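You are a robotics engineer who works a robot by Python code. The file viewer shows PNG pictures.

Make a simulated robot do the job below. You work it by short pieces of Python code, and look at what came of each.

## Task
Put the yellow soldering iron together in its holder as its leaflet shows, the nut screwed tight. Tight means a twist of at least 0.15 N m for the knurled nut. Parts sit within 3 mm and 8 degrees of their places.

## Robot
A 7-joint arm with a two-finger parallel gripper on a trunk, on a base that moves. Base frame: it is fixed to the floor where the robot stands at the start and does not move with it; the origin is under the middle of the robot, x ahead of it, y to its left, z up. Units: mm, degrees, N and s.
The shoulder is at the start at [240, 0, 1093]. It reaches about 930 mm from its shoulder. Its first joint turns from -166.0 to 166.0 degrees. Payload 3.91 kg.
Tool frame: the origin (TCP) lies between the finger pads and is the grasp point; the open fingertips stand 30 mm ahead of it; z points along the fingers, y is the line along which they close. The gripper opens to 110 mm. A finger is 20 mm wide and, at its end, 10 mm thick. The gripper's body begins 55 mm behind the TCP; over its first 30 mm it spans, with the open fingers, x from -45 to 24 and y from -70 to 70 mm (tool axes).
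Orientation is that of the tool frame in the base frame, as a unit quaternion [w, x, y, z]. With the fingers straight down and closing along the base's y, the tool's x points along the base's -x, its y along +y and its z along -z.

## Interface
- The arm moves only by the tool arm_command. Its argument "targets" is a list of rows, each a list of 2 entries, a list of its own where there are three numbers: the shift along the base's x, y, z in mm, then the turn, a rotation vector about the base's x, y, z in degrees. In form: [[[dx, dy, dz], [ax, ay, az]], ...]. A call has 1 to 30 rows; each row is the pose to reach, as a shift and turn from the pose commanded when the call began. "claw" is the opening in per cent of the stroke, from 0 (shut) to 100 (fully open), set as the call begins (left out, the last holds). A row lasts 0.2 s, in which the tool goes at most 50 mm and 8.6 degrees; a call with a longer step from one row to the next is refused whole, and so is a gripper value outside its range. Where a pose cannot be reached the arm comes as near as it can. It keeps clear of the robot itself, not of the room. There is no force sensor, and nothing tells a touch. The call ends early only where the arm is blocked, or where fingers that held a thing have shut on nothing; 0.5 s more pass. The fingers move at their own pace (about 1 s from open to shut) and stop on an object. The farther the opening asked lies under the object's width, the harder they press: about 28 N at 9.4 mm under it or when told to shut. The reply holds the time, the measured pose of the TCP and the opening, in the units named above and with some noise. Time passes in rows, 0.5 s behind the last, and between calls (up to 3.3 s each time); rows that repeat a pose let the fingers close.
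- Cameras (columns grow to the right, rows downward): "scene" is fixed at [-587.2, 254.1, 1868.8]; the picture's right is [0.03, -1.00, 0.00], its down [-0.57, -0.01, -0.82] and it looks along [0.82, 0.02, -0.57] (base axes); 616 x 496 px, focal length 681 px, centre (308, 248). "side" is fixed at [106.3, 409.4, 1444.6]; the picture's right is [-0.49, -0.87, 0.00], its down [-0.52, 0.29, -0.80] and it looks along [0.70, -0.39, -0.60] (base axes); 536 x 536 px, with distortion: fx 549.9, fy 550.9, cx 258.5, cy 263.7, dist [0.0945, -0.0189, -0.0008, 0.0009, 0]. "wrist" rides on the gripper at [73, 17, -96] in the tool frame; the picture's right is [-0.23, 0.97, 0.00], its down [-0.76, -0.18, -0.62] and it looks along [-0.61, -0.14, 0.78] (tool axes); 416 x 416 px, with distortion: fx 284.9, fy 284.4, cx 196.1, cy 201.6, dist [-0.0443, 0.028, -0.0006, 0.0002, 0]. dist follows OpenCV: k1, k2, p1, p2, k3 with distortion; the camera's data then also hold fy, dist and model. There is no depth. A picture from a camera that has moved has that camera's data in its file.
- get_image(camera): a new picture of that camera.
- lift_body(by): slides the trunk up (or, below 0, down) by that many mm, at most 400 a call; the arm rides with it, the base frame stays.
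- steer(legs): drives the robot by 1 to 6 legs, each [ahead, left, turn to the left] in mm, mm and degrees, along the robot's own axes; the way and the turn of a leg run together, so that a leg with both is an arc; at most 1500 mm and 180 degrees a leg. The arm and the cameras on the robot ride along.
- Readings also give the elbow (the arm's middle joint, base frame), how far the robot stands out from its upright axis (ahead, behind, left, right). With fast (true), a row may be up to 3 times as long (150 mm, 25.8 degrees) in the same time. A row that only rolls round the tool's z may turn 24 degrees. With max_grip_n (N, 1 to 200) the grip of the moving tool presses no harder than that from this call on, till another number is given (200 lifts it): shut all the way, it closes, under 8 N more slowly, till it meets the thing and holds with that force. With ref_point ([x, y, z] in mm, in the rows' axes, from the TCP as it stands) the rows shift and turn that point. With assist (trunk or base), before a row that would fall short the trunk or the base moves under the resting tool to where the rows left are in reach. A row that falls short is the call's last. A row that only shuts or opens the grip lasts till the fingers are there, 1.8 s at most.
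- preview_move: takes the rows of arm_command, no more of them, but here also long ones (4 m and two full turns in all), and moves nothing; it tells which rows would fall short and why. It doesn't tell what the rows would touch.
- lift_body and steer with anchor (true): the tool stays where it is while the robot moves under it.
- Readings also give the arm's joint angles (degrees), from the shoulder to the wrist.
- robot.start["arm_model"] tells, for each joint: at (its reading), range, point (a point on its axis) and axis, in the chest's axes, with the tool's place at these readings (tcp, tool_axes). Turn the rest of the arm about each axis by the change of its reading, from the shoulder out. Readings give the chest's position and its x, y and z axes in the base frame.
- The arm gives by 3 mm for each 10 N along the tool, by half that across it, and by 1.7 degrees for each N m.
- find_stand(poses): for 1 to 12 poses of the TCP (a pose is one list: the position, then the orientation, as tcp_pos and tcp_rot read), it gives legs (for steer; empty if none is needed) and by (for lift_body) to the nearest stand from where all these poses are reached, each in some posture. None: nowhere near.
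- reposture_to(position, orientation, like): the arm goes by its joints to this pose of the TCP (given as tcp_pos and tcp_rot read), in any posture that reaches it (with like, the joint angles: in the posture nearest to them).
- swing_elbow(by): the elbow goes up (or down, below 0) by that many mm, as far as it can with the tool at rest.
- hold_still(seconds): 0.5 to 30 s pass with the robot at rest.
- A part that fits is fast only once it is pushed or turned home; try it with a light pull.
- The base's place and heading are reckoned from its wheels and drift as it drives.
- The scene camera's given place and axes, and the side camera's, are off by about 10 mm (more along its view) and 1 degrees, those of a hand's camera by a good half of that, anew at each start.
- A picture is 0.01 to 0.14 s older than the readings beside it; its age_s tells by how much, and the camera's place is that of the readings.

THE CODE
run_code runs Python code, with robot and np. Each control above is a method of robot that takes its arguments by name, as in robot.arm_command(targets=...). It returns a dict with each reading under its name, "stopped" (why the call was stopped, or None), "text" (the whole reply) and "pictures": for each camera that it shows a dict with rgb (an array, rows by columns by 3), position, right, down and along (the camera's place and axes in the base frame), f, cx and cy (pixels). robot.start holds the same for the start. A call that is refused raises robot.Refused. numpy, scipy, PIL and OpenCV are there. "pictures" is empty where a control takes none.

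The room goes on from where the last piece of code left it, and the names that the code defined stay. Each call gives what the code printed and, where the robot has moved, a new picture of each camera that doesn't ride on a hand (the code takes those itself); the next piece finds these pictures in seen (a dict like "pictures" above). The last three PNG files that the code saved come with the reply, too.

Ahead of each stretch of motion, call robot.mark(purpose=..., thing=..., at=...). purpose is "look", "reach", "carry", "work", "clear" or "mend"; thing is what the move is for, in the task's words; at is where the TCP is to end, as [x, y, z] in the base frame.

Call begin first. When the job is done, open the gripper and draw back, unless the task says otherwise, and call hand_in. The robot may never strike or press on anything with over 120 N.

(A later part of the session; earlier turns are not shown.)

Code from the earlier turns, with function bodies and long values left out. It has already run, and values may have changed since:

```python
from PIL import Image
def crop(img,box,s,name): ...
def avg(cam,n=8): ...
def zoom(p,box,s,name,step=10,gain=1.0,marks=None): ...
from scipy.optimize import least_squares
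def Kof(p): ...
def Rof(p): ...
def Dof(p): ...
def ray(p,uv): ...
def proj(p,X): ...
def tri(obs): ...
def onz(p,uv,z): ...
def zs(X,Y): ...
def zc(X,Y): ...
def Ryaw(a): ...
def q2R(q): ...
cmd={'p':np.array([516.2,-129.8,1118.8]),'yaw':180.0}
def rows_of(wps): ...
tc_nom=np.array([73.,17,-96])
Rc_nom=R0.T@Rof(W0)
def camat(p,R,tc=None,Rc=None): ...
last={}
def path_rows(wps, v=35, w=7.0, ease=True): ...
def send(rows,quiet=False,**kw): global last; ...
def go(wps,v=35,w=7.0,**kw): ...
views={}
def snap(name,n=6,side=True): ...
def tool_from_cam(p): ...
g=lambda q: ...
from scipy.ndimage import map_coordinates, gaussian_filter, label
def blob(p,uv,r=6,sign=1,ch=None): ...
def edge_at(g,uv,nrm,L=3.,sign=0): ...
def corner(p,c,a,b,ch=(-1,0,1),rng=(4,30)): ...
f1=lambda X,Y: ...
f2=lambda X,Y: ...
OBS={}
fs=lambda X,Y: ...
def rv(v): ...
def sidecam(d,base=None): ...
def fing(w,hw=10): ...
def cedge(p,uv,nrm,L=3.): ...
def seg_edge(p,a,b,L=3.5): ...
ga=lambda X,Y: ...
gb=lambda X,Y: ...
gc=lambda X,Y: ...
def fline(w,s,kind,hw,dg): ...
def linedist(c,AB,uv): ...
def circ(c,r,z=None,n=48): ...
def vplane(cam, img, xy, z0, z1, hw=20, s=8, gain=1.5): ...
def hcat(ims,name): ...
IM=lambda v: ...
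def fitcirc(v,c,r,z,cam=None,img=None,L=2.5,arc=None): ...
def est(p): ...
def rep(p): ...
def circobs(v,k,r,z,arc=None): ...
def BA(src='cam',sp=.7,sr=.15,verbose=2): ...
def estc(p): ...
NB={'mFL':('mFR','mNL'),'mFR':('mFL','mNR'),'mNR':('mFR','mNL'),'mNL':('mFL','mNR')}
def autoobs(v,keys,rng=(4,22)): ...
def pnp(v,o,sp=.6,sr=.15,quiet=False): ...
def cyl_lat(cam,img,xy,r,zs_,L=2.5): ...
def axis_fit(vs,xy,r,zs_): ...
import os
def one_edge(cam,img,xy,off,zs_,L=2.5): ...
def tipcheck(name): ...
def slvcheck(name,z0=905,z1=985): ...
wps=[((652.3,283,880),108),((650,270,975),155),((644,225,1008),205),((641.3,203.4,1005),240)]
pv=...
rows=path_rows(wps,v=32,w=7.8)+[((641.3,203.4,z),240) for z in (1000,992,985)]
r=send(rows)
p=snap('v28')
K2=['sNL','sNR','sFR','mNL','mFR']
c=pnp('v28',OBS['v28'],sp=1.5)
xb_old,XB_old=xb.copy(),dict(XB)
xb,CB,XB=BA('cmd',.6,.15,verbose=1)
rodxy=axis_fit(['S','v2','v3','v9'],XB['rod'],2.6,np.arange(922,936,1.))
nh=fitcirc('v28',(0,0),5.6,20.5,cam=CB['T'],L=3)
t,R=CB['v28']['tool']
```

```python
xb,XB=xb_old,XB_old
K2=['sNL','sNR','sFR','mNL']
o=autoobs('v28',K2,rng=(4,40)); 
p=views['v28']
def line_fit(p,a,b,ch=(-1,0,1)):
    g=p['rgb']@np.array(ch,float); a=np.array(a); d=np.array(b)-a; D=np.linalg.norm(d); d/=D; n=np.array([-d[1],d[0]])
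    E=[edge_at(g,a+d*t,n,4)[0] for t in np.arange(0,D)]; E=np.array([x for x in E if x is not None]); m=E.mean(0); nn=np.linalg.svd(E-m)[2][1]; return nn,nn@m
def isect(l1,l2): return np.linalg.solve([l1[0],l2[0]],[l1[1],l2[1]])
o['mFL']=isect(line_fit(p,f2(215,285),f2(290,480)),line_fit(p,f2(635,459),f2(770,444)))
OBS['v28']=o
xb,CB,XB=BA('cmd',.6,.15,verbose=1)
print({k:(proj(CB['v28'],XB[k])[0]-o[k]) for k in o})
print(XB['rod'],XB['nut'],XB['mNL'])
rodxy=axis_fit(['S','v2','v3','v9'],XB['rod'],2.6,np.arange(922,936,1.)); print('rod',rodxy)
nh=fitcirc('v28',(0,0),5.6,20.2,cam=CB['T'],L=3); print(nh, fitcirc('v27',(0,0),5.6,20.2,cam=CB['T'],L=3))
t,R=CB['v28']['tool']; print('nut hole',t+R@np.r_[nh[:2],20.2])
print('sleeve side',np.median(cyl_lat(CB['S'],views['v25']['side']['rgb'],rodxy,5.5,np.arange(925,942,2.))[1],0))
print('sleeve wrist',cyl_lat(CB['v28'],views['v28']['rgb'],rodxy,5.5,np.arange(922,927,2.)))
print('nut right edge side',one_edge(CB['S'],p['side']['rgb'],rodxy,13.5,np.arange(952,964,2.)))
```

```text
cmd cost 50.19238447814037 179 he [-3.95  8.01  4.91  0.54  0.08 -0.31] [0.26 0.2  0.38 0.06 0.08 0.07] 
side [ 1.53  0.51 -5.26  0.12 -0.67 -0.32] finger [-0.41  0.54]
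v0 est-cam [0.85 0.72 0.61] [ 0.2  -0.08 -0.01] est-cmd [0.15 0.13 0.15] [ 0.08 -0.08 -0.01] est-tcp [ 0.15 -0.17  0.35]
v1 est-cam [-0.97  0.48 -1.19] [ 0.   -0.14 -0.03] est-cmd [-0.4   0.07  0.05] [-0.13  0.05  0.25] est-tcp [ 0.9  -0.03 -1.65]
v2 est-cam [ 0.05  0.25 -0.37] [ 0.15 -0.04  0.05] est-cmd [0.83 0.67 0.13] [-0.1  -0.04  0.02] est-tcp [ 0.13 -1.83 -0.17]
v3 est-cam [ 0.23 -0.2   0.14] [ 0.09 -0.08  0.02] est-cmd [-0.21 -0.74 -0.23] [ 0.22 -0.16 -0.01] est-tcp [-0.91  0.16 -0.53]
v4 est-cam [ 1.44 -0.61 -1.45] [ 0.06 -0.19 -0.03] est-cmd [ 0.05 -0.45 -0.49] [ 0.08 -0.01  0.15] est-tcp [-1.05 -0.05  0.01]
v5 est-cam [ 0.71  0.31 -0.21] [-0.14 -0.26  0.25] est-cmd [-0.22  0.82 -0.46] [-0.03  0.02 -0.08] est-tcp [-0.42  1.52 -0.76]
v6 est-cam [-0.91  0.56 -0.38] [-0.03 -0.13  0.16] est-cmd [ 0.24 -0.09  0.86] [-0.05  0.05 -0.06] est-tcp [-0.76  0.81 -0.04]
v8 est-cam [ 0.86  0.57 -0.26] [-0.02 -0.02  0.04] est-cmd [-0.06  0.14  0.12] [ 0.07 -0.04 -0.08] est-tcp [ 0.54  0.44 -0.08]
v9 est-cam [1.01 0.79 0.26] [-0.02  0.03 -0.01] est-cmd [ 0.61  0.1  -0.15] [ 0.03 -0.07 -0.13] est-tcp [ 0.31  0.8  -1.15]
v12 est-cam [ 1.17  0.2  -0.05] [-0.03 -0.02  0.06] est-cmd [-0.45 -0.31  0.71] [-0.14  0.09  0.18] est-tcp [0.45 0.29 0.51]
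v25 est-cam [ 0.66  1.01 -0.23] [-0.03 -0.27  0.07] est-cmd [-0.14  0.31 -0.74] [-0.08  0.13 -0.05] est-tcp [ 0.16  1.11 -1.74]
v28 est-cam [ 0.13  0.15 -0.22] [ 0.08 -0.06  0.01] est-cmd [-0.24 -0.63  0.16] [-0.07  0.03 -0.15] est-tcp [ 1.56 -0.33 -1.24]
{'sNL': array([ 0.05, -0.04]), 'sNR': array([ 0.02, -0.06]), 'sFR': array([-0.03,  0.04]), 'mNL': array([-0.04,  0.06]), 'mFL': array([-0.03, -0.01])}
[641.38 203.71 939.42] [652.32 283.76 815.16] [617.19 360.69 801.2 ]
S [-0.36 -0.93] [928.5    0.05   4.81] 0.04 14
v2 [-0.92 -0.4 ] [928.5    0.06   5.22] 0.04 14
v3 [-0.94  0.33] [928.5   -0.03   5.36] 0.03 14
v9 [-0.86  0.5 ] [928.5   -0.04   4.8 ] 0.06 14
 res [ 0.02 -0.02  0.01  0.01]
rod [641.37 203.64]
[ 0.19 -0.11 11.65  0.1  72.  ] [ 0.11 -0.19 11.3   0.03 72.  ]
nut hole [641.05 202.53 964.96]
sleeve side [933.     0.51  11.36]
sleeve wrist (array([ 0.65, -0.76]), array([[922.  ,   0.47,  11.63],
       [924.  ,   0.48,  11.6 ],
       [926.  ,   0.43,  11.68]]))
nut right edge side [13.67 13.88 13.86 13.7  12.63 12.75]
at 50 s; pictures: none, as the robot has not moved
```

```python
def mat_lines(name):
    # points on the mat's four edges where they are in plain view
    p=views[name]; c=estc(p); g=p['rgb']@np.array([-1,0,1.]); out=[]; ctr=np.mean([XB[k] for k in NB],0)
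    for a,b in (('mFL','mFR'),('mFR','mNR'),('mNR','mNL'),('mNL','mFL')):
        A,B=XB[a],XB[b]; inn=ctr-(A+B)/2; inn/=np.linalg.norm(inn)
        for s in np.linspace(.04,.96,30):
            X=A+s*(B-A)
            if (X-c['position'])@c['along']<80: continue
            q=proj(c,X)[0]
            if not (8<q[0]<408 and 8<q[1]<240): continue
            d=proj(c,X+(B-A)*1e-3)[0]-q; d/=np.linalg.norm(d); n=np.array([-d[1],d[0]])
            if n@(proj(c,X+inn)[0]-q)<0: n=-n
            gi,go_=map_coordinates(g,[[q[1]+6*n[1],q[1]-6*n[1]],[q[0]+6*n[0],q[0]-6*n[0]]],order=1)
            if gi<45 or go_>-45: continue
            e,_=edge_at(g,q,n,5,1)
            if e is not None: out.append((np.array([A,B]),e))
    return out
def pose(name,sp=1.,sr=.2):
    p=views[name]; t0,R0=p['cmd'][0],Ryaw(p['cmd'][1]); tc=tc_nom+xb[:3]; Rc=rv(xb[3:6])@Rc_nom; c=estc(p)
    keys=[]
    for k in ('sNL','sNR','sFL','sFR'):
        o=c['position']; X=o+(XB[k]-o)*(900-o[2])/(XB[k][2]-o[2]); q=proj(c,XB[k])[0]
        X2=o+(XB[k]-o)*(855-o[2])/(XB[k][2]-o[2])
        if np.linalg.norm(X[:2]-rodxy)>20.5 and q[1]<132 and np.linalg.norm(X2[:2]-rodxy)>24: keys.append(k)
    o=autoobs(name,keys); ML=mat_lines(name); X=np.array([XB[k] for k in o]); U=np.array(list(o.values()))
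    dirs=np.array([ray(CB['T'],e)[1] for _,e in ML]); A=np.array([m[0] for m,_ in ML]); B=np.array([m[1] for m,_ in ML])
    def f(x):
        R=rv(x[3:])@R0; c=camat(t0+x[:3],R,tc,Rc); n=np.cross(A-c['position'],B-c['position']); n/=np.linalg.norm(n,axis=1)[:,None]
        return np.r_[((proj(c,X)-U)/.1).ravel(),285*((dirs@R.T)*n).sum(1)/.3,x[:3]/np.array([sp,sp,4]),x[3:]/np.array([sr,sr,1])]
    s=least_squares(f,np.zeros(6),loss='soft_l1',f_scale=1.5); x=s.x
    c=camat(t0+x[:3],rv(x[3:])@R0,tc,Rc); c['tool']=(t0+x[:3],rv(x[3:])@R0); c['rgb']=p['rgb']; p['c']=c
    print(name,'pose',c['tool'][0],'minus cmd',x,keys,len(ML),'res',np.abs(s.fun[:2*len(o)]).max().round(1)*.1,np.std(s.fun[2*len(o):-6]).round(2)*.3)
    return c
pose('v28')
def nutcheck(name,z0=880,z1=970,ref='v28'):
    p=snap(name,n=8); c=pose(name); t,R=c['tool']
    f=fitcirc(name,(0,0),12.5,20.2,cam=CB['T'],L=3,arc=np.r_[150:170:4.,235:270:4.]) if False else None
    print('nut top if unslipped',t+R@np.array([.15,-.15,20.2]))
    hcat([vplane(CB['S'],p['side']['rgb'],rodxy,z0,z1,hw=22,s=10),vplane(c,p['rgb'],rodxy,z0,z1,hw=22,s=10)],'b.png')
    ms=[proj(CB['T'],circ((.1,-.15),12.7,33.5)[np.r_[40:48,0:13]])]
    zoom(views[ref],(140,120,220,210),7,'a.png',gain=1.8,marks=ms); zoom(p,(140,120,220,210),7,'c.png',gain=1.8,marks=ms)
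    hcat([Image.open('a.png'),Image.open('c.png')],'a.png'); os.remove('c.png'); return c
r=go([((641.6,204.1,981),240),((641.6,204.1,967),240)],v=5)
c=nutcheck('v29')
```

```text
v28 pose [640.84 202.9  985.27] minus cmd [-0.46 -0.5   0.27 -0.12 -0.03 -0.14] ['sNL', 'sNR', 'sFR'] 58 res 0.03 0.056999999999999995
t 51.6 cmd [641.6 204.1 967. ] 240.0 tcp [641.9, 204.6, 967.4] err [0.3 0.5 0.4] roterr [-0.11  0.2  -0.25] grip 23.7 q [29.6, 94.3, -80.8, 112.5, -82.3, 96.9, -156.0]
v29 pose [641.94 204.18 966.78] minus cmd [ 0.34  0.08 -0.22 -0.08 -0.06 -0.16] ['sNL', 'sNR', 'sFR'] 56 res 0.03 0.048
nut top if unslipped [642.01 203.95 946.58]
at 52 s; pictures: scene, side, b.png, a.png
```

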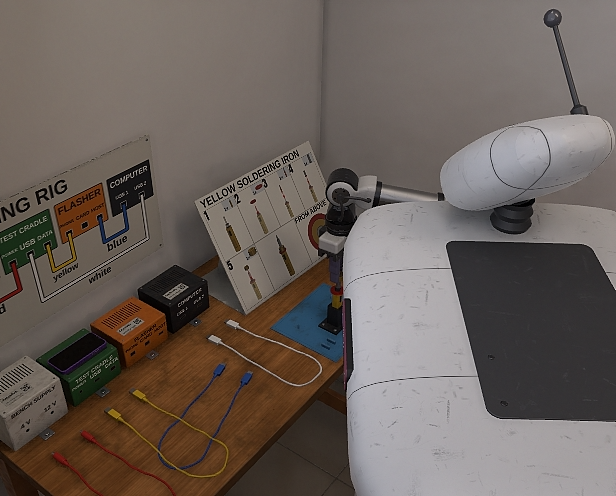

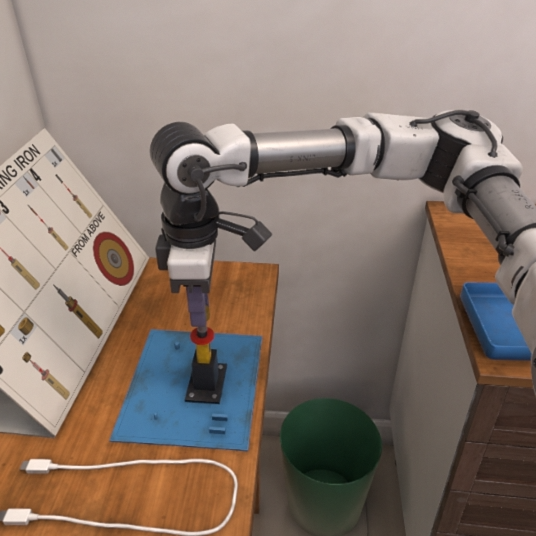

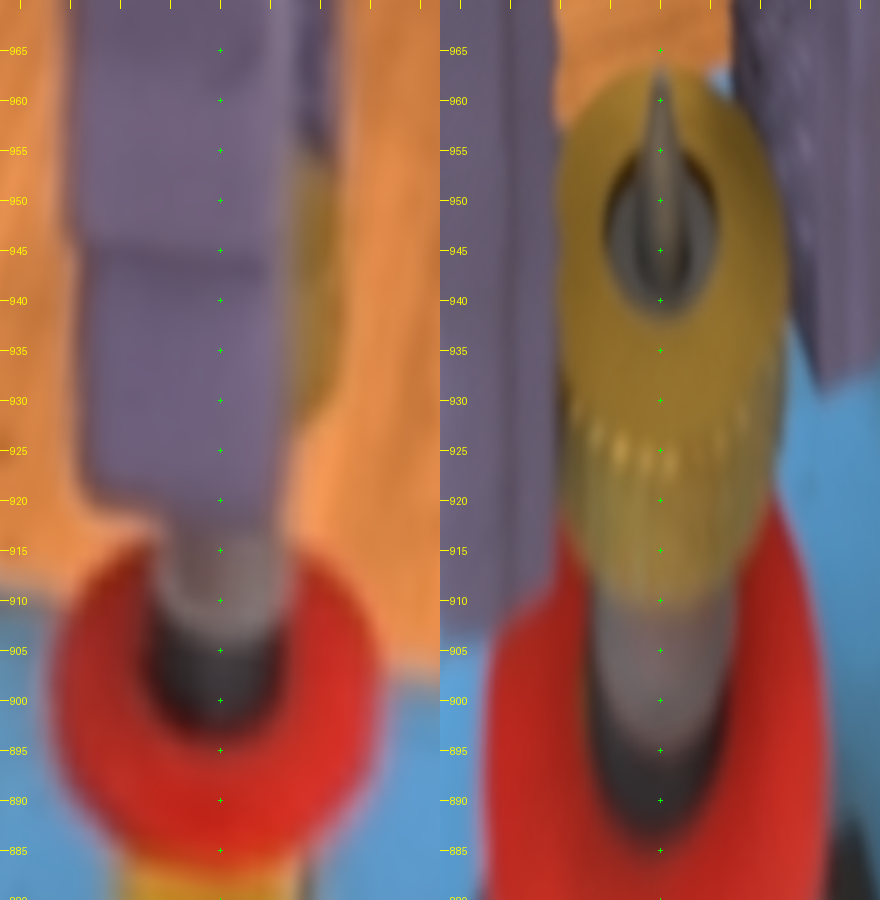

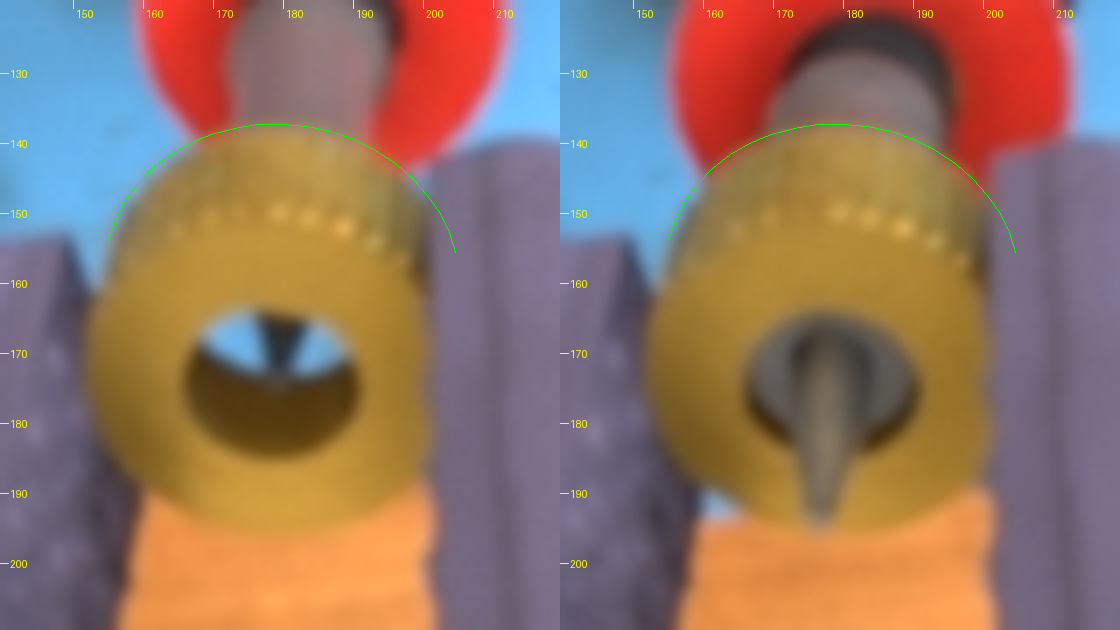

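```python
r=go([((641.3,203.7,962),240),((641.3,203.7,941.5),240)],v=5.5)
c=nutcheck('v30')
```

```text
t 53.2 cmd [641.3 203.7 941.5] 240.0 tcp [641.8, 204.2, 942.5] err [0.5 0.5 1. ] roterr [-0.06  0.1  -0.25] grip 22.5 q [30.0, 92.6, -83.4, 113.6, -84.9, 95.1, -155.8]
v30 pose [641.49 203.85 941.86] minus cmd [ 0.19  0.15  0.36 -0.03 -0.06 -0.15] ['sNL', 'sNR', 'sFR'] 56 res 0.11000000000000001 0.066
nut top if unslipped [641.56 203.64 921.66]
at 53 s; pictures: scene, side, b.png, a.png
```

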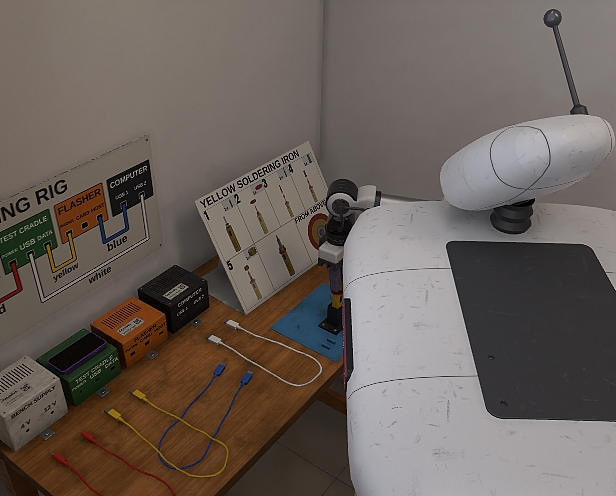

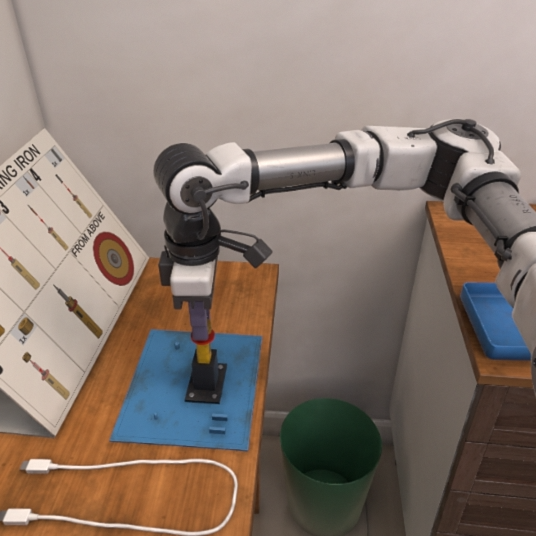

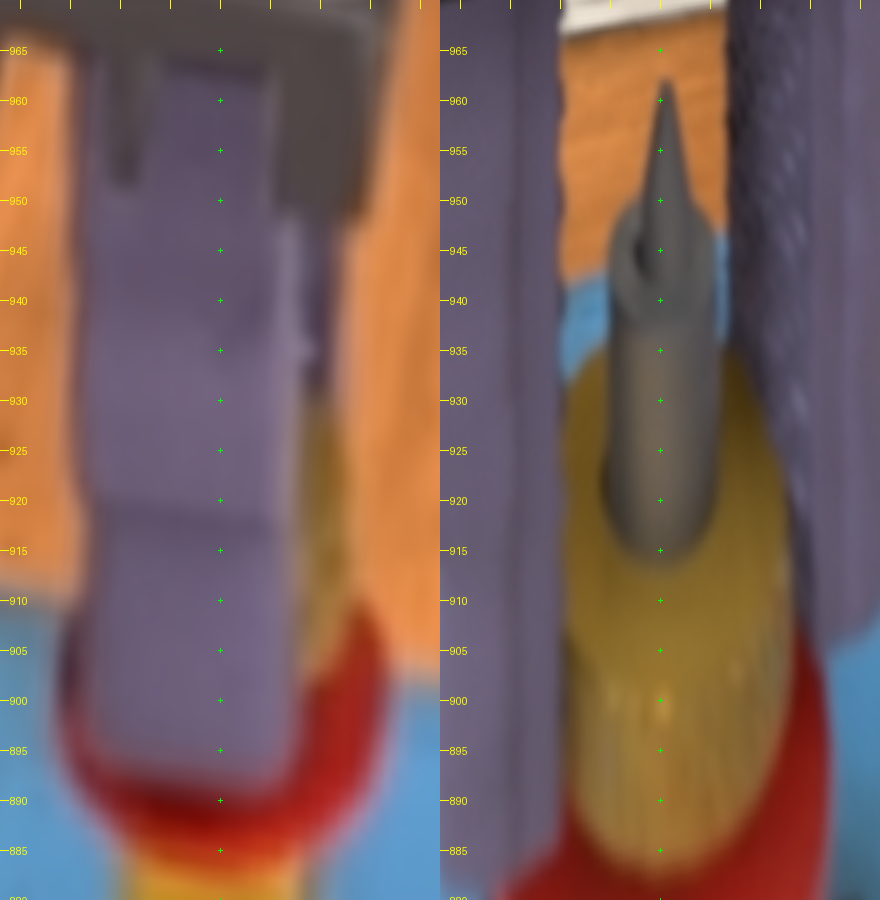

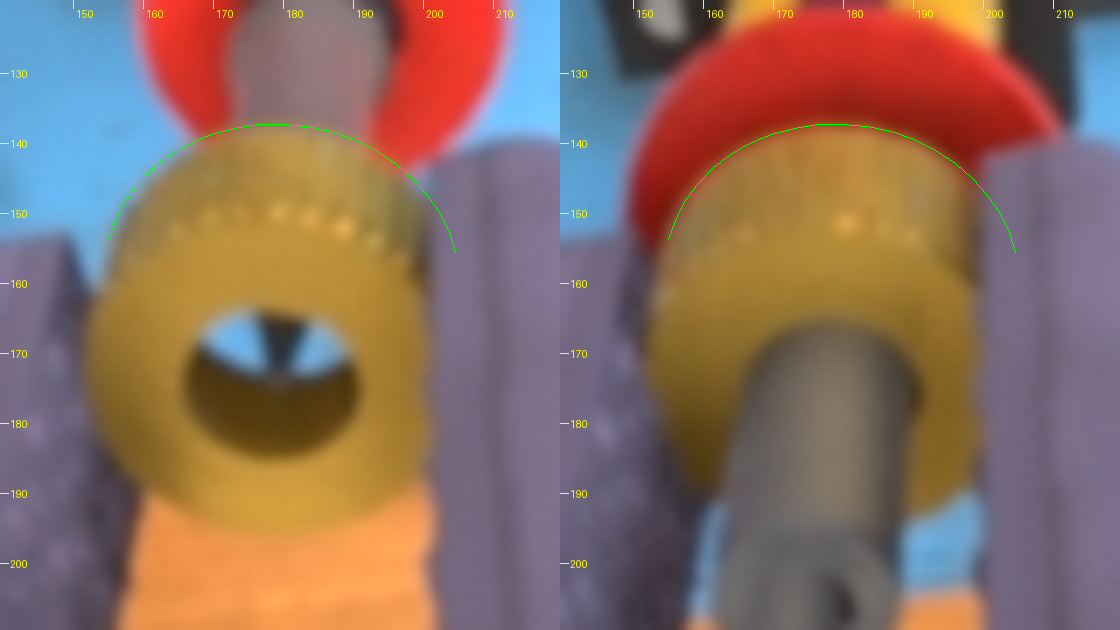

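```python
robot.mark(purpose='work',thing='knurled nut',at=[641.3,203.6,935])
rows=[((641.3,203.6,940.6),234),((641.3,203.6,939.7),226)]+[((641.3,203.6,939.7),y) for y in (211,195,179,163,150)]
r=send(rows)
c=nutcheck('v31',ref='v30')
```

```text
t 55.0 cmd [641.3 203.6 939.7] 150.0 tcp [642.0, 202.7, 939.8] err [ 0.7 -0.9  0.1] roterr [ 0.14  0.08 -0.16] grip 22.5 q [30.4, 94.1, -84.9, 113.7, -84.1, 92.8, -66.1]
v31 pose [641.58 203.15 938.37] minus cmd [ 0.28 -0.45 -1.33  0.08 -0.19  0.33] ['sNL', 'sNR'] 44 res 0.05 0.111
nut top if unslipped [641.44 203.12 918.17]
at 55 s; pictures: scene, side, b.png, a.png
```

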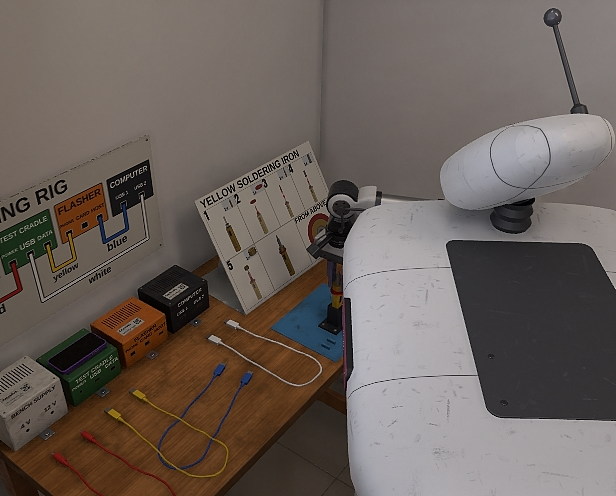

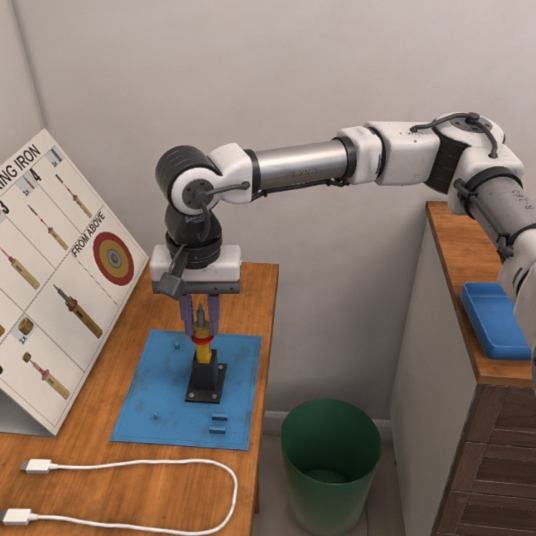

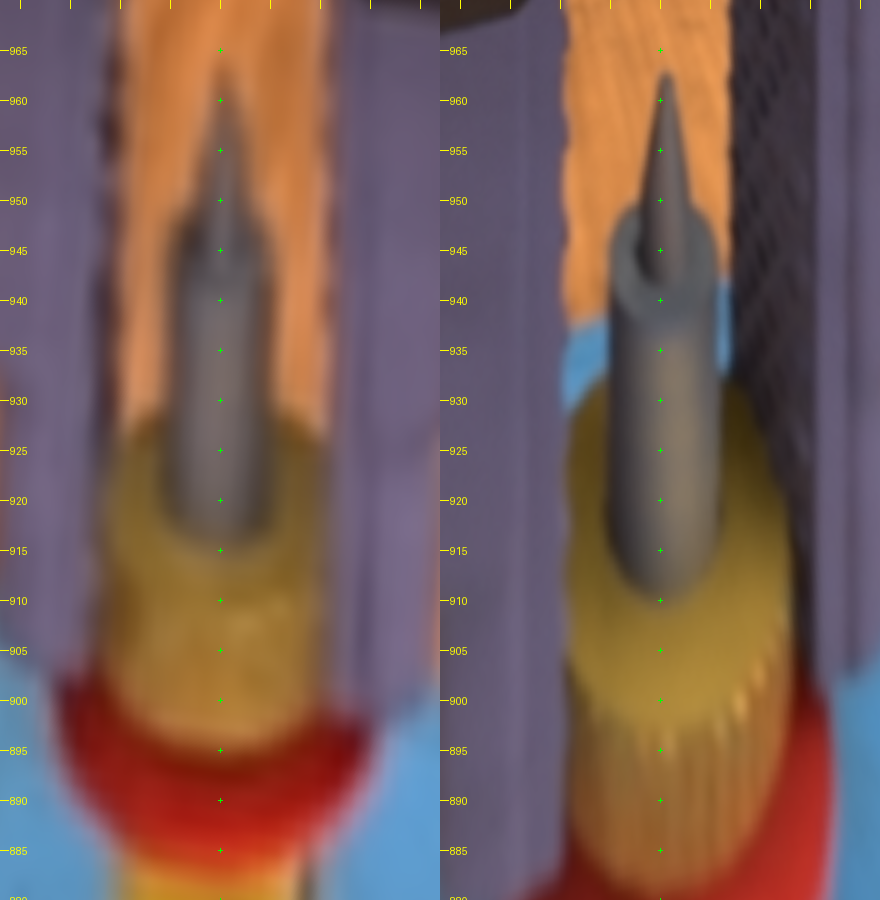

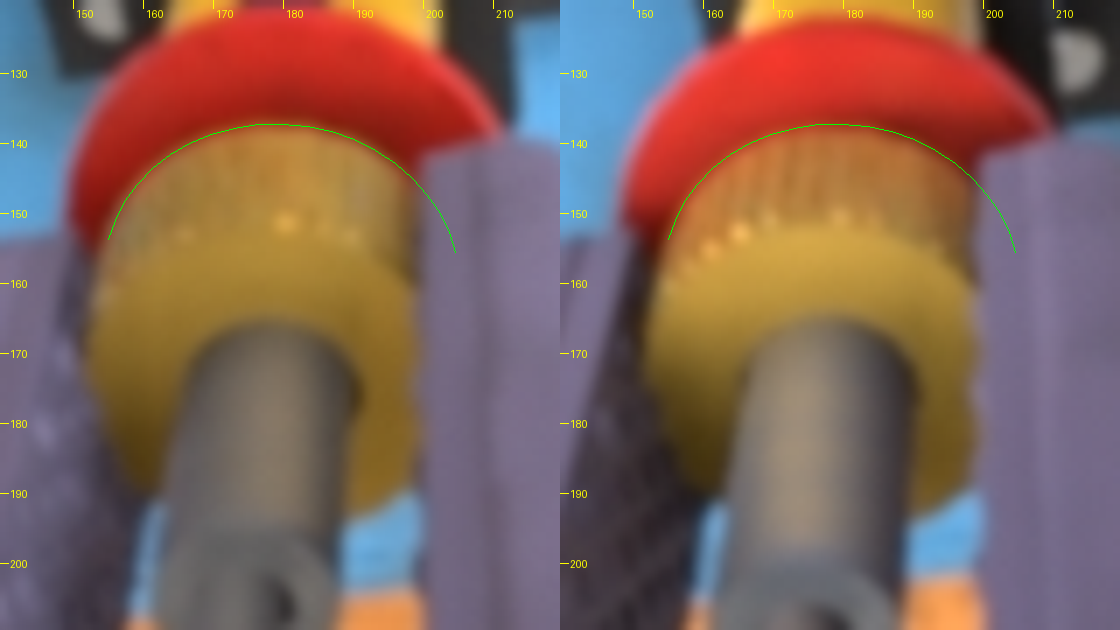

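```python
def ztrack(name):
    # hand height from the ring's near edge and the tip's point, both fixed in height
    p=views[name]; T=CB['T']; out=[]
    d=T['position'][:2]/np.linalg.norm(T['position'][:2]); az=np.degrees(np.arctan2(d[1],d[0])); rho=np.linalg.norm(T['position'][:2])
    zc=p['cmd'][0][2]
    for lab,r_,z_ in (('ring',17.0,zc-898.5),('nutbot',12.6,33.3),('slvfar',-5.5,zc-945.5)):
        zz=[]
        for a in (np.radians(az+np.arange(-20,21,5.)) if r_>0 else np.radians(az+np.r_[-55,-50,-45,45,50,55.])):
            X=np.array([r_*np.cos(a),r_*np.sin(a),z_]); q=proj(T,X)[0]; dz=proj(T,X+[0,0,1])[0]-q
            e=cedge(p,q,dz/np.linalg.norm(dz),5)
            if e is not None: zz.append(z_+(e-q)@dz/(dz@dz))
        out.append((lab,round(float(np.median(zz)),2) if zz else None))
    print(name,'cmd z',zc,out)
rows=[((641.3,203.6,938.5),144),((641.3,203.6,937.2),136)]+[((641.3,203.6,937.2),y) for y in (121,105,89,73,60)]
r=send(rows)
c=nutcheck('v32',ref='v31')
for v in ('v30','v31','v32'): ztrack(v)
```

```text
t 56.8 cmd [641.3 203.6 937.2] 60.0 tcp [640.3, 203.7, 939.0] err [-1.   0.1  1.8] roterr [-0.2  -0.11 -0.1 ] grip 22.5 q [30.4, 98.9, -88.1, 113.7, -81.2, 88.4, 23.4]
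v32 pose [641.03 203.27 938.27] minus cmd [-0.27 -0.33  1.07 -0.14 -0.08  0.28] ['sNL', 'sFL', 'sFR'] 54 res 0.08000000000000002 0.105
nut top if unslipped [641.01 203.42 918.07]
v30 cmd z 941.5 [('ring', 43.72), ('nutbot', 33.59), ('slvfar', -2.68)]
v31 cmd z 939.7 [('ring', 41.71), ('nutbot', 33.12), ('slvfar', -5.87)]
v32 cmd z 937.2 [('ring', 39.22), ('nutbot', 33.29), ('slvfar', -6.93)]
at 57 s; pictures: scene, side, b.png, a.png
```

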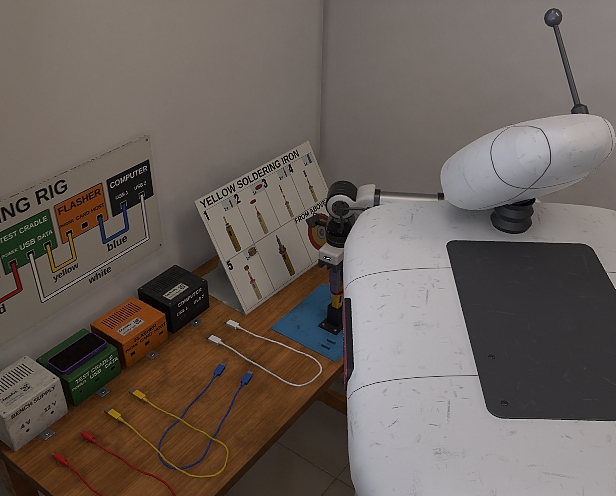

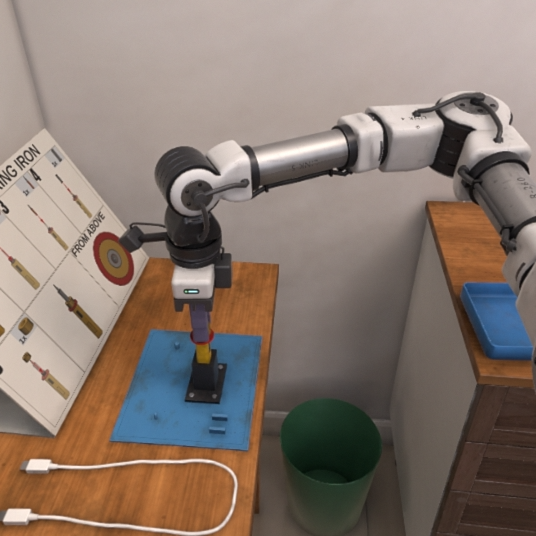

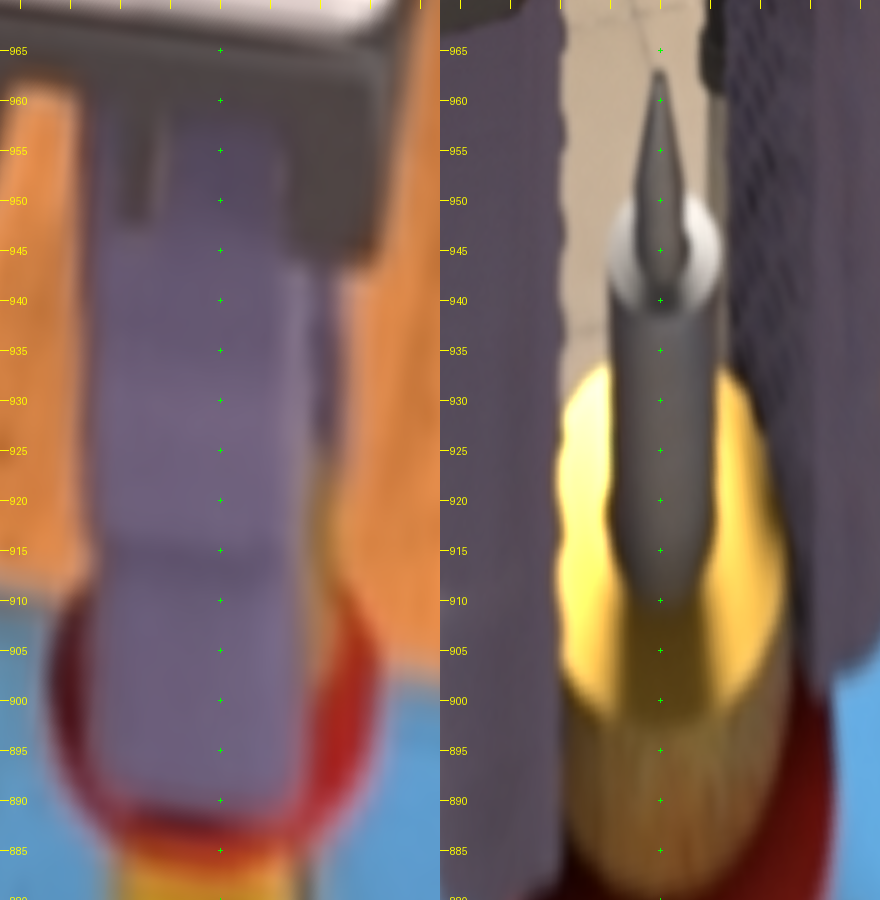

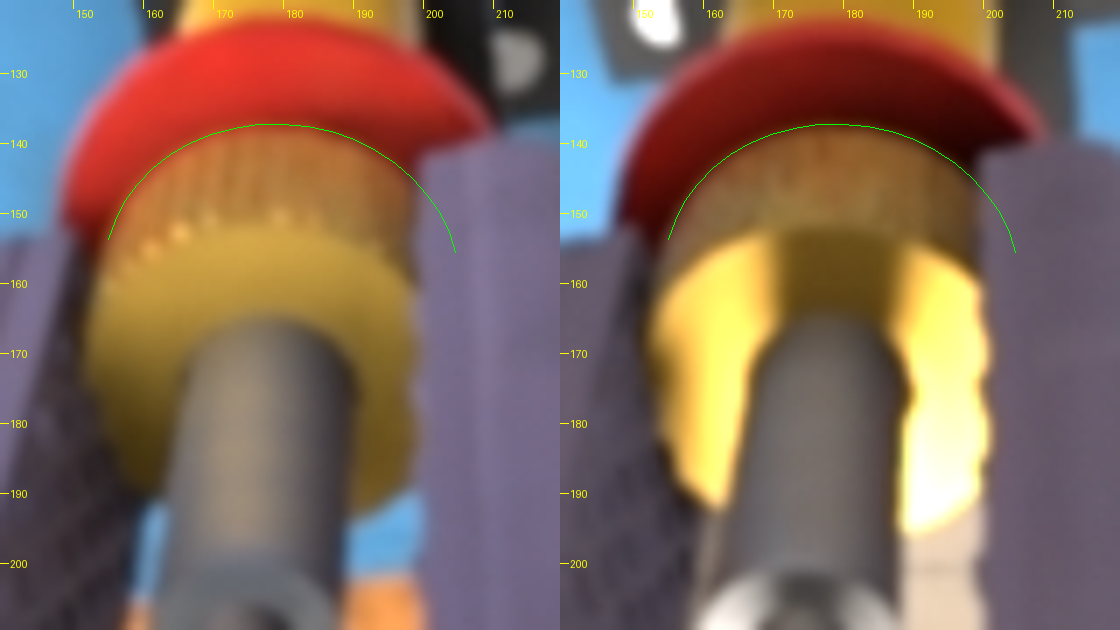

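```python
rows=[((641.3,203.6,936.4),52)]+[((641.3,203.6,936.4),y) for y in (36,19,2,-15,-32,-49,-66,-80)]
r=send(rows)
c=nutcheck('v33',ref='v32'); rep(views['v33'])
ztrack('v33')
```

```text
t 59.0 cmd [641.3 203.6 936.4] -80.0 tcp [641.7, 203.8, 937.9] err [0.4 0.2 1.5] roterr [ 0.09 -0.07  0.14] grip 22.5 q [30.3, 107.3, -93.9, 113.8, -75.6, 79.6, 161.5]
v33 pose [641.28 204.37 937.75] minus cmd [-0.02  0.77  1.35  0.08 -0.19  0.3 ] ['sNR', 'sFL', 'sFR'] 56 res 0.13999999999999999 0.099
nut top if unslipped [641.52 204.28 917.55]
  cam-tool [640.39 206.13 937.61] minus cmd [-0.91  2.53  1.21] rot [ 0.23 -0.14  0.09]
v33 cmd z 936.4 [('ring', 39.18), ('nutbot', 33.19), ('slvfar', -7.35)]
at 59 s; pictures: scene, side, b.png, a.png
```

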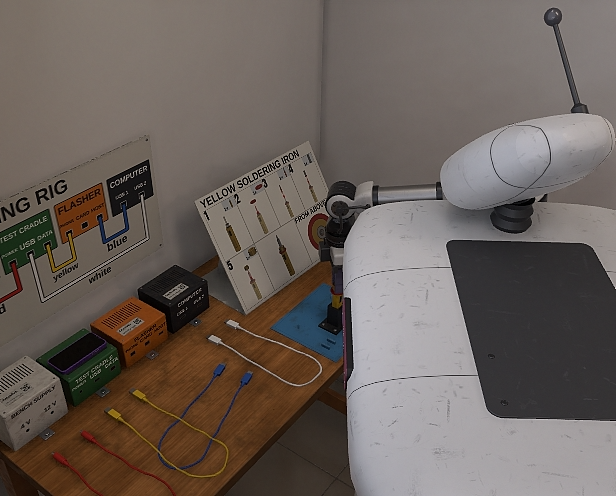

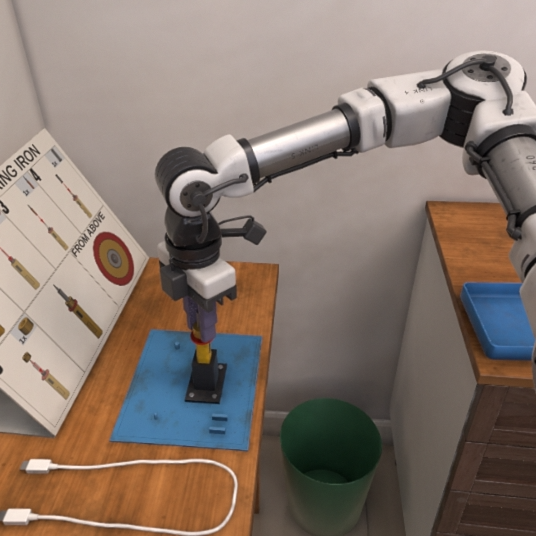

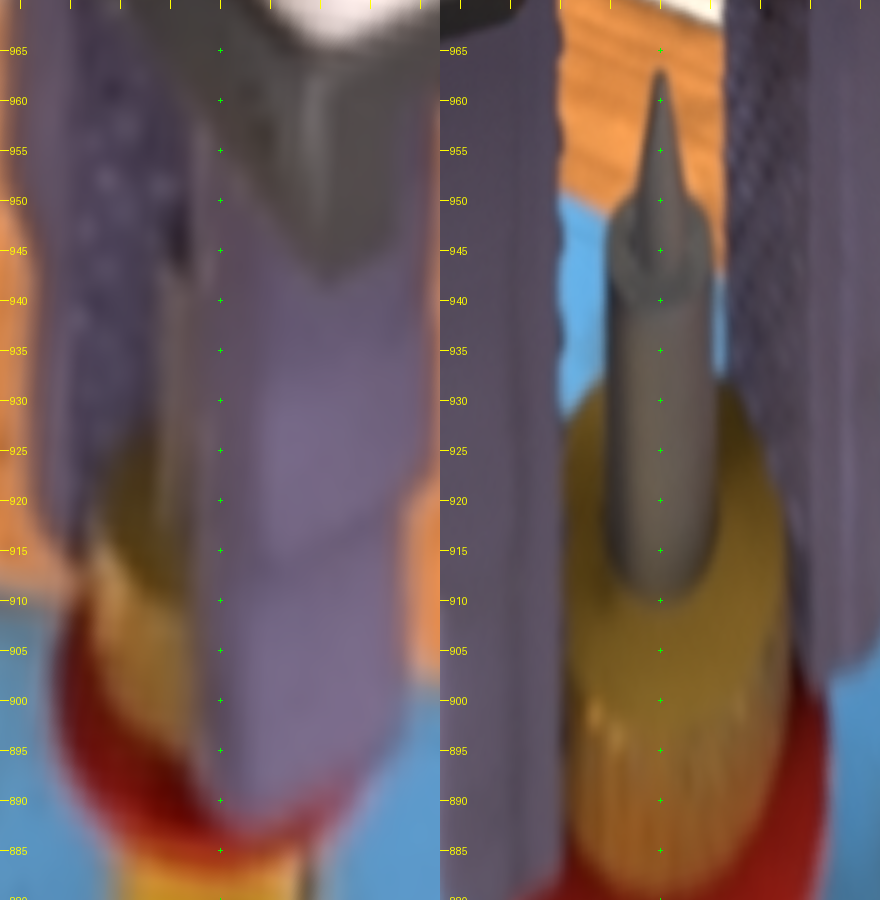

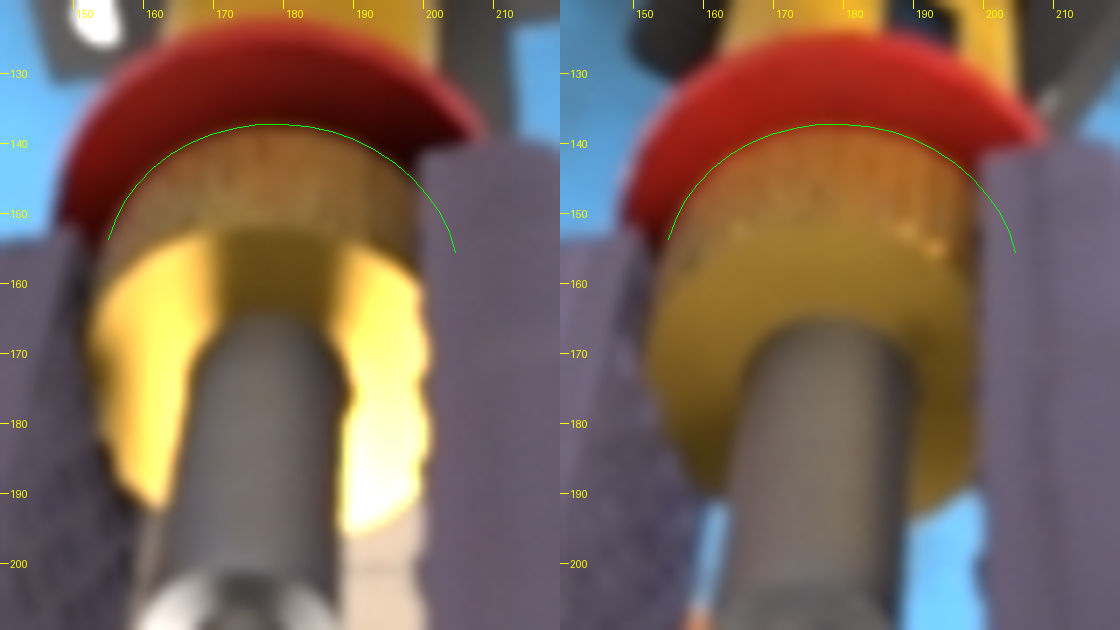

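```python
def knurl(name,zoff=0,cen=(0.1,-0.15)):
    p=views[name]; a=np.radians(np.arange(-35,65,.25)); Z=np.arange(20,33.1,.25)+zoff
    A,ZZ=np.meshgrid(a,Z); X=np.stack([cen[0]+12.6*np.cos(A),cen[1]+12.6*np.sin(A),ZZ],-1); q=proj(CB['T'],X.reshape(-1,3))
    g=map_coordinates(p['rgb'][:,:,1],[q[:,1],q[:,0]],order=3).reshape(A.shape); g=g/gaussian_filter(g,(1,22))-1
    s=g[8:44].mean(0)*np.hanning(len(a)); Ns=np.arange(20,70); F=np.array([(s*np.exp(-1j*N*(a-np.radians(18)))).sum() for N in Ns])/len(a)
    return g,Ns,F
G=[]
for v in ('v27','v28','v29','v30','v31','v32','v33'):
    g,Ns,F=knurl(v); G.append(g); i=np.argmax(abs(F)); print(v,Ns[i],abs(F[i]).round(4),'phase40',np.degrees(np.angle(F[Ns==40]))[0].round())
Image.fromarray(np.clip(128+np.vstack(G)*2000,0,255).astype(np.uint8)).resize((800,742)).save('a.png')
print(last['text'])
```

```text
v27 32 0.0073 phase40 -125.0
v28 34 0.0031 phase40 -115.0
v29 33 0.003 phase40 -125.0
v30 33 0.0025 phase40 119.0
v31 35 0.0049 phase40 151.0
v32 33 0.0037 phase40 151.0
v33 33 0.0043 phase40 -143.0
time_s: 59.0
tcp_pos: [641.7, 203.8, 937.9]
tcp_rot: [-0.001, 0.767, -0.642, 0.0]
grip_width: 22.5
joint angles: [30.3, 107.3, -93.9, 113.8, -75.6, 79.6, 161.5]
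elbow: [557.8, -145.2, 1198.7]
joints allow a turn about the tool's z of: [10.0, -330.0]
trunk travel left (down, up): [-608.0, 74.0]
robot x, y, heading: [-0.7, -1.7, -0.2]
stands out: [700.0, 340.0, 340.0, 340.0]
chest position: [139.9, -0.4, 1094.2]
chest axes: [[1.0, 0.0001, 0.0003], [-0.0001, 1.0, -0.0001], [-0.0003, 0.0001, 1.0]]
at 59 s; pictures: a.png
```

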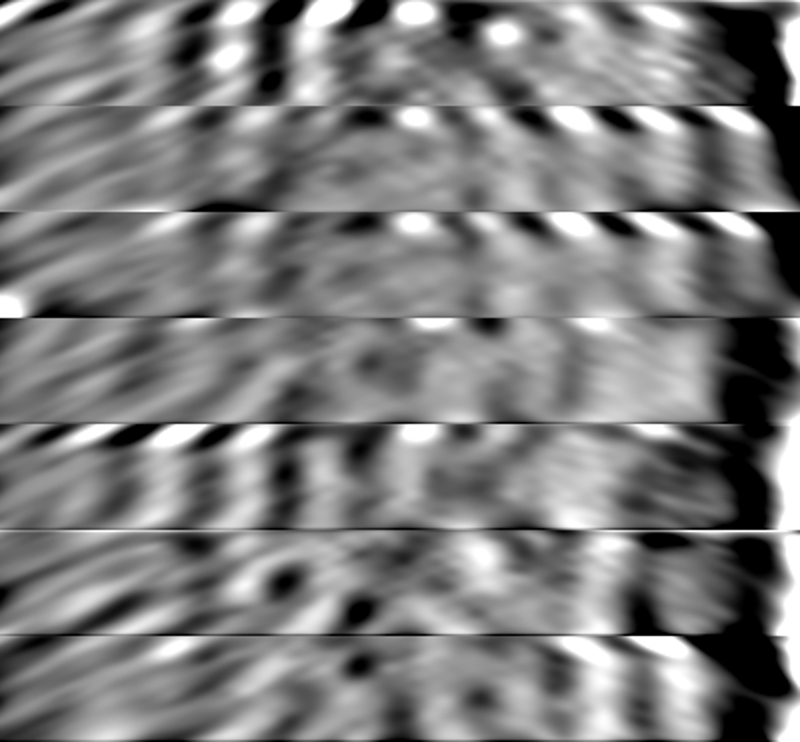

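```python
AX=(641.3,203.6)
def roll(y1,step=22):
    y0=cmd['yaw']; n=int(np.ceil(abs(y1-y0)/step))+1; wt=np.ones(n); wt[0]=wt[-1]=.5
    return [(tuple(cmd['p']),y0+(y1-y0)*s) for s in np.cumsum(wt)/wt.sum()]
robot.mark(purpose='work',thing='knurled nut',at=[641.3,203.6,936])
r=send([((*AX,938),-80)],claw=30)
r=send(roll(240))
c=nutcheck('v34',ref='v30'); ztrack('v34')
```

```text
t 59.6 cmd [641.3 203.6 938. ] -80.0 tcp [640.9, 202.5, 936.8] err [-0.4 -1.1 -1.2] roterr [ 0.09 -0.07 -0.02] grip 33.3 q [30.5, 107.3, -93.9, 113.9, -75.7, 79.5, 161.6]
t 63.3 cmd [641.3 203.6 938. ] 240.0 tcp [641.0, 202.4, 940.9] err [-0.3 -1.2  2.9] roterr [-0.21  0.14  0.16] grip 33.3 q [29.8, 91.8, -83.5, 113.6, -85.6, 95.5, -156.1]
v34 pose [641.02 203.68 938.41] minus cmd [-0.28  0.08  0.41 -0.16 -0.06  0.26] ['sNL', 'sNR', 'sFR'] 55 res 0.09000000000000001 0.072
nut top if unslipped [641.1  203.42 918.21]
v34 cmd z 938.0 [('ring', 38.01), ('nutbot', 31.43), ('slvfar', -7.81)]
at 63 s; pictures: scene, side, b.png, a.png
```

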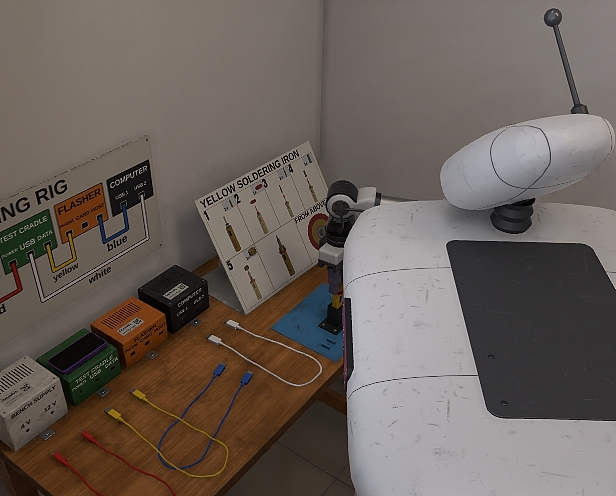

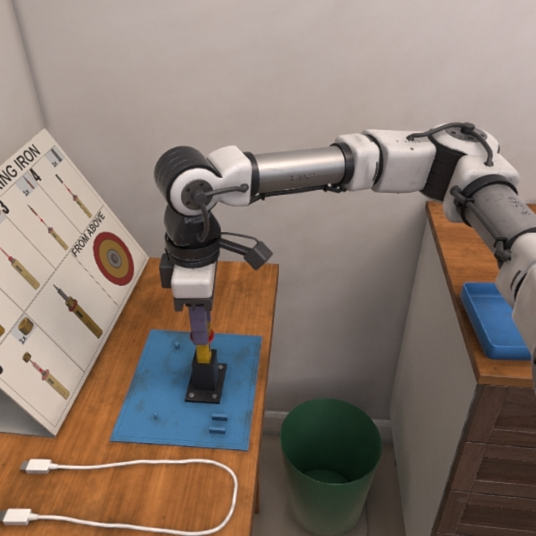

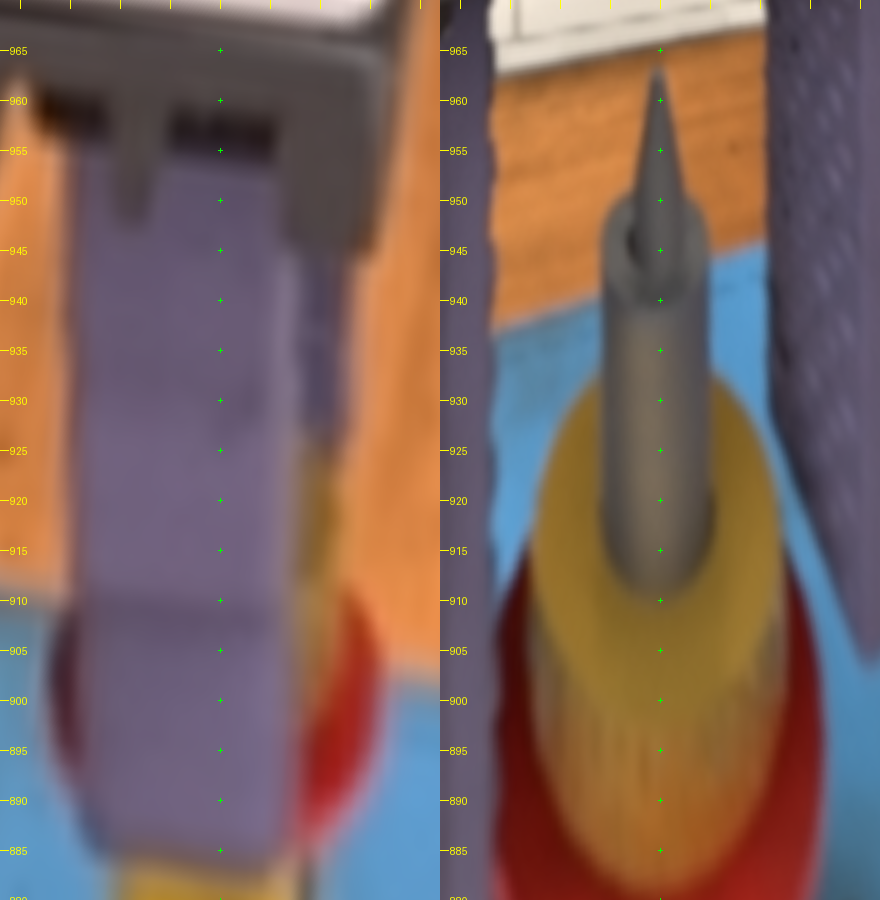

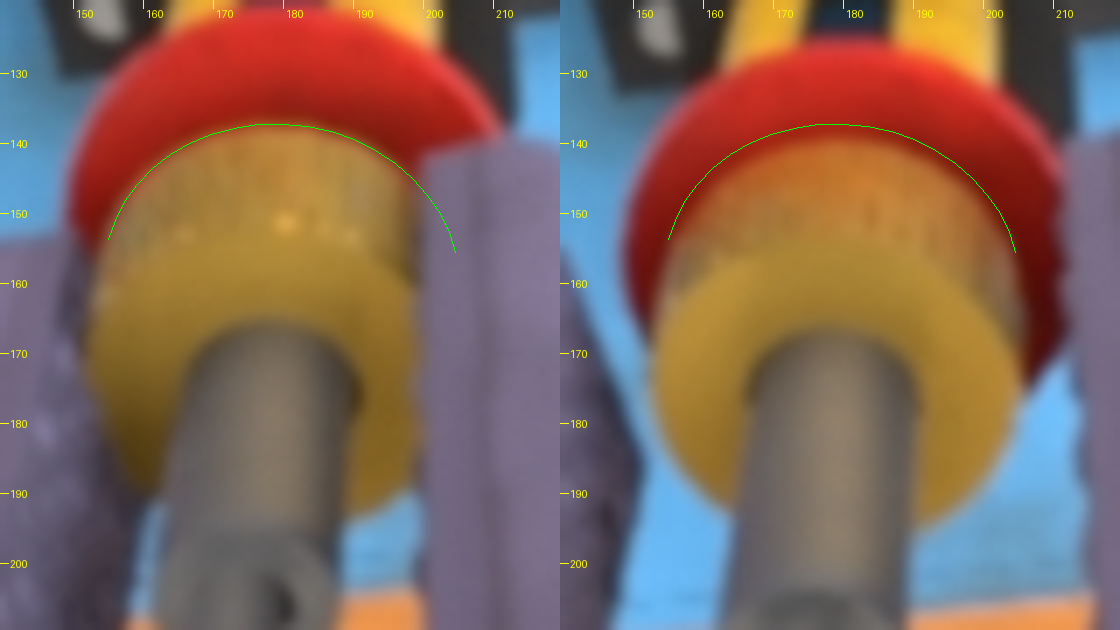

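```python
r=send([((641.6,204.0,938),240)],claw=0)
p=snap('v35',n=8); pose('v35'); ztrack('v35')
AX=(641.4,203.7)
rows=[((*AX,937.0),232)]+[((*AX,937.0),y) for y in np.linspace(232,80,9)[1:]]
r=send(rows)
c=nutcheck('v36',ref='v35'); ztrack('v36')
def kshow(vs):
    G=[knurl(v)[0] for v in vs]
    Image.fromarray(np.clip(128+np.vstack(G)*2000,0,255).astype(np.uint8)).resize((800,106*len(vs))).save('k.png')
kshow(['v35','v36'])
```

```text
t 64.3 cmd [641.6 204.  938. ] 240.0 tcp [641.3, 204.2, 938.0] err [-0.3  0.2  0. ] roterr [0.04 0.16 0.16] grip 22.5 q [29.9, 91.7, -83.5, 113.7, -85.8, 95.3, -156.1]
v35 pose [641.27 204.13 937.79] minus cmd [-0.33  0.13 -0.21  0.05 -0.06  0.16] ['sNL', 'sNR', 'sFR'] 57 res 0.06 0.072
v35 cmd z 938.0 [('ring', 39.01), ('nutbot', 32.51), ('slvfar', -7.6)]
t 66.6 cmd [641.4 203.7 937. ] 80.0 tcp [642.0, 202.4, 937.8] err [ 0.6 -1.3  0.8] roterr [-0.01 -0.16 -0.07] grip 22.3 q [30.4, 96.7, -86.9, 113.8, -82.7, 90.1, 3.7]
v36 pose [641.43 203.46 937.23] minus cmd [ 0.03 -0.24  0.23 -0.01 -0.1   0.4 ] ['sNL', 'sNR', 'sFL'] 47 res 0.11000000000000001 0.096
nut top if unslipped [641.34 203.63 917.03]
v36 cmd z 937.0 [('ring', 38.98), ('nutbot', 32.47), ('slvfar', -8.18)]
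at 67 s; pictures: scene, side, b.png, a.png, k.png
```

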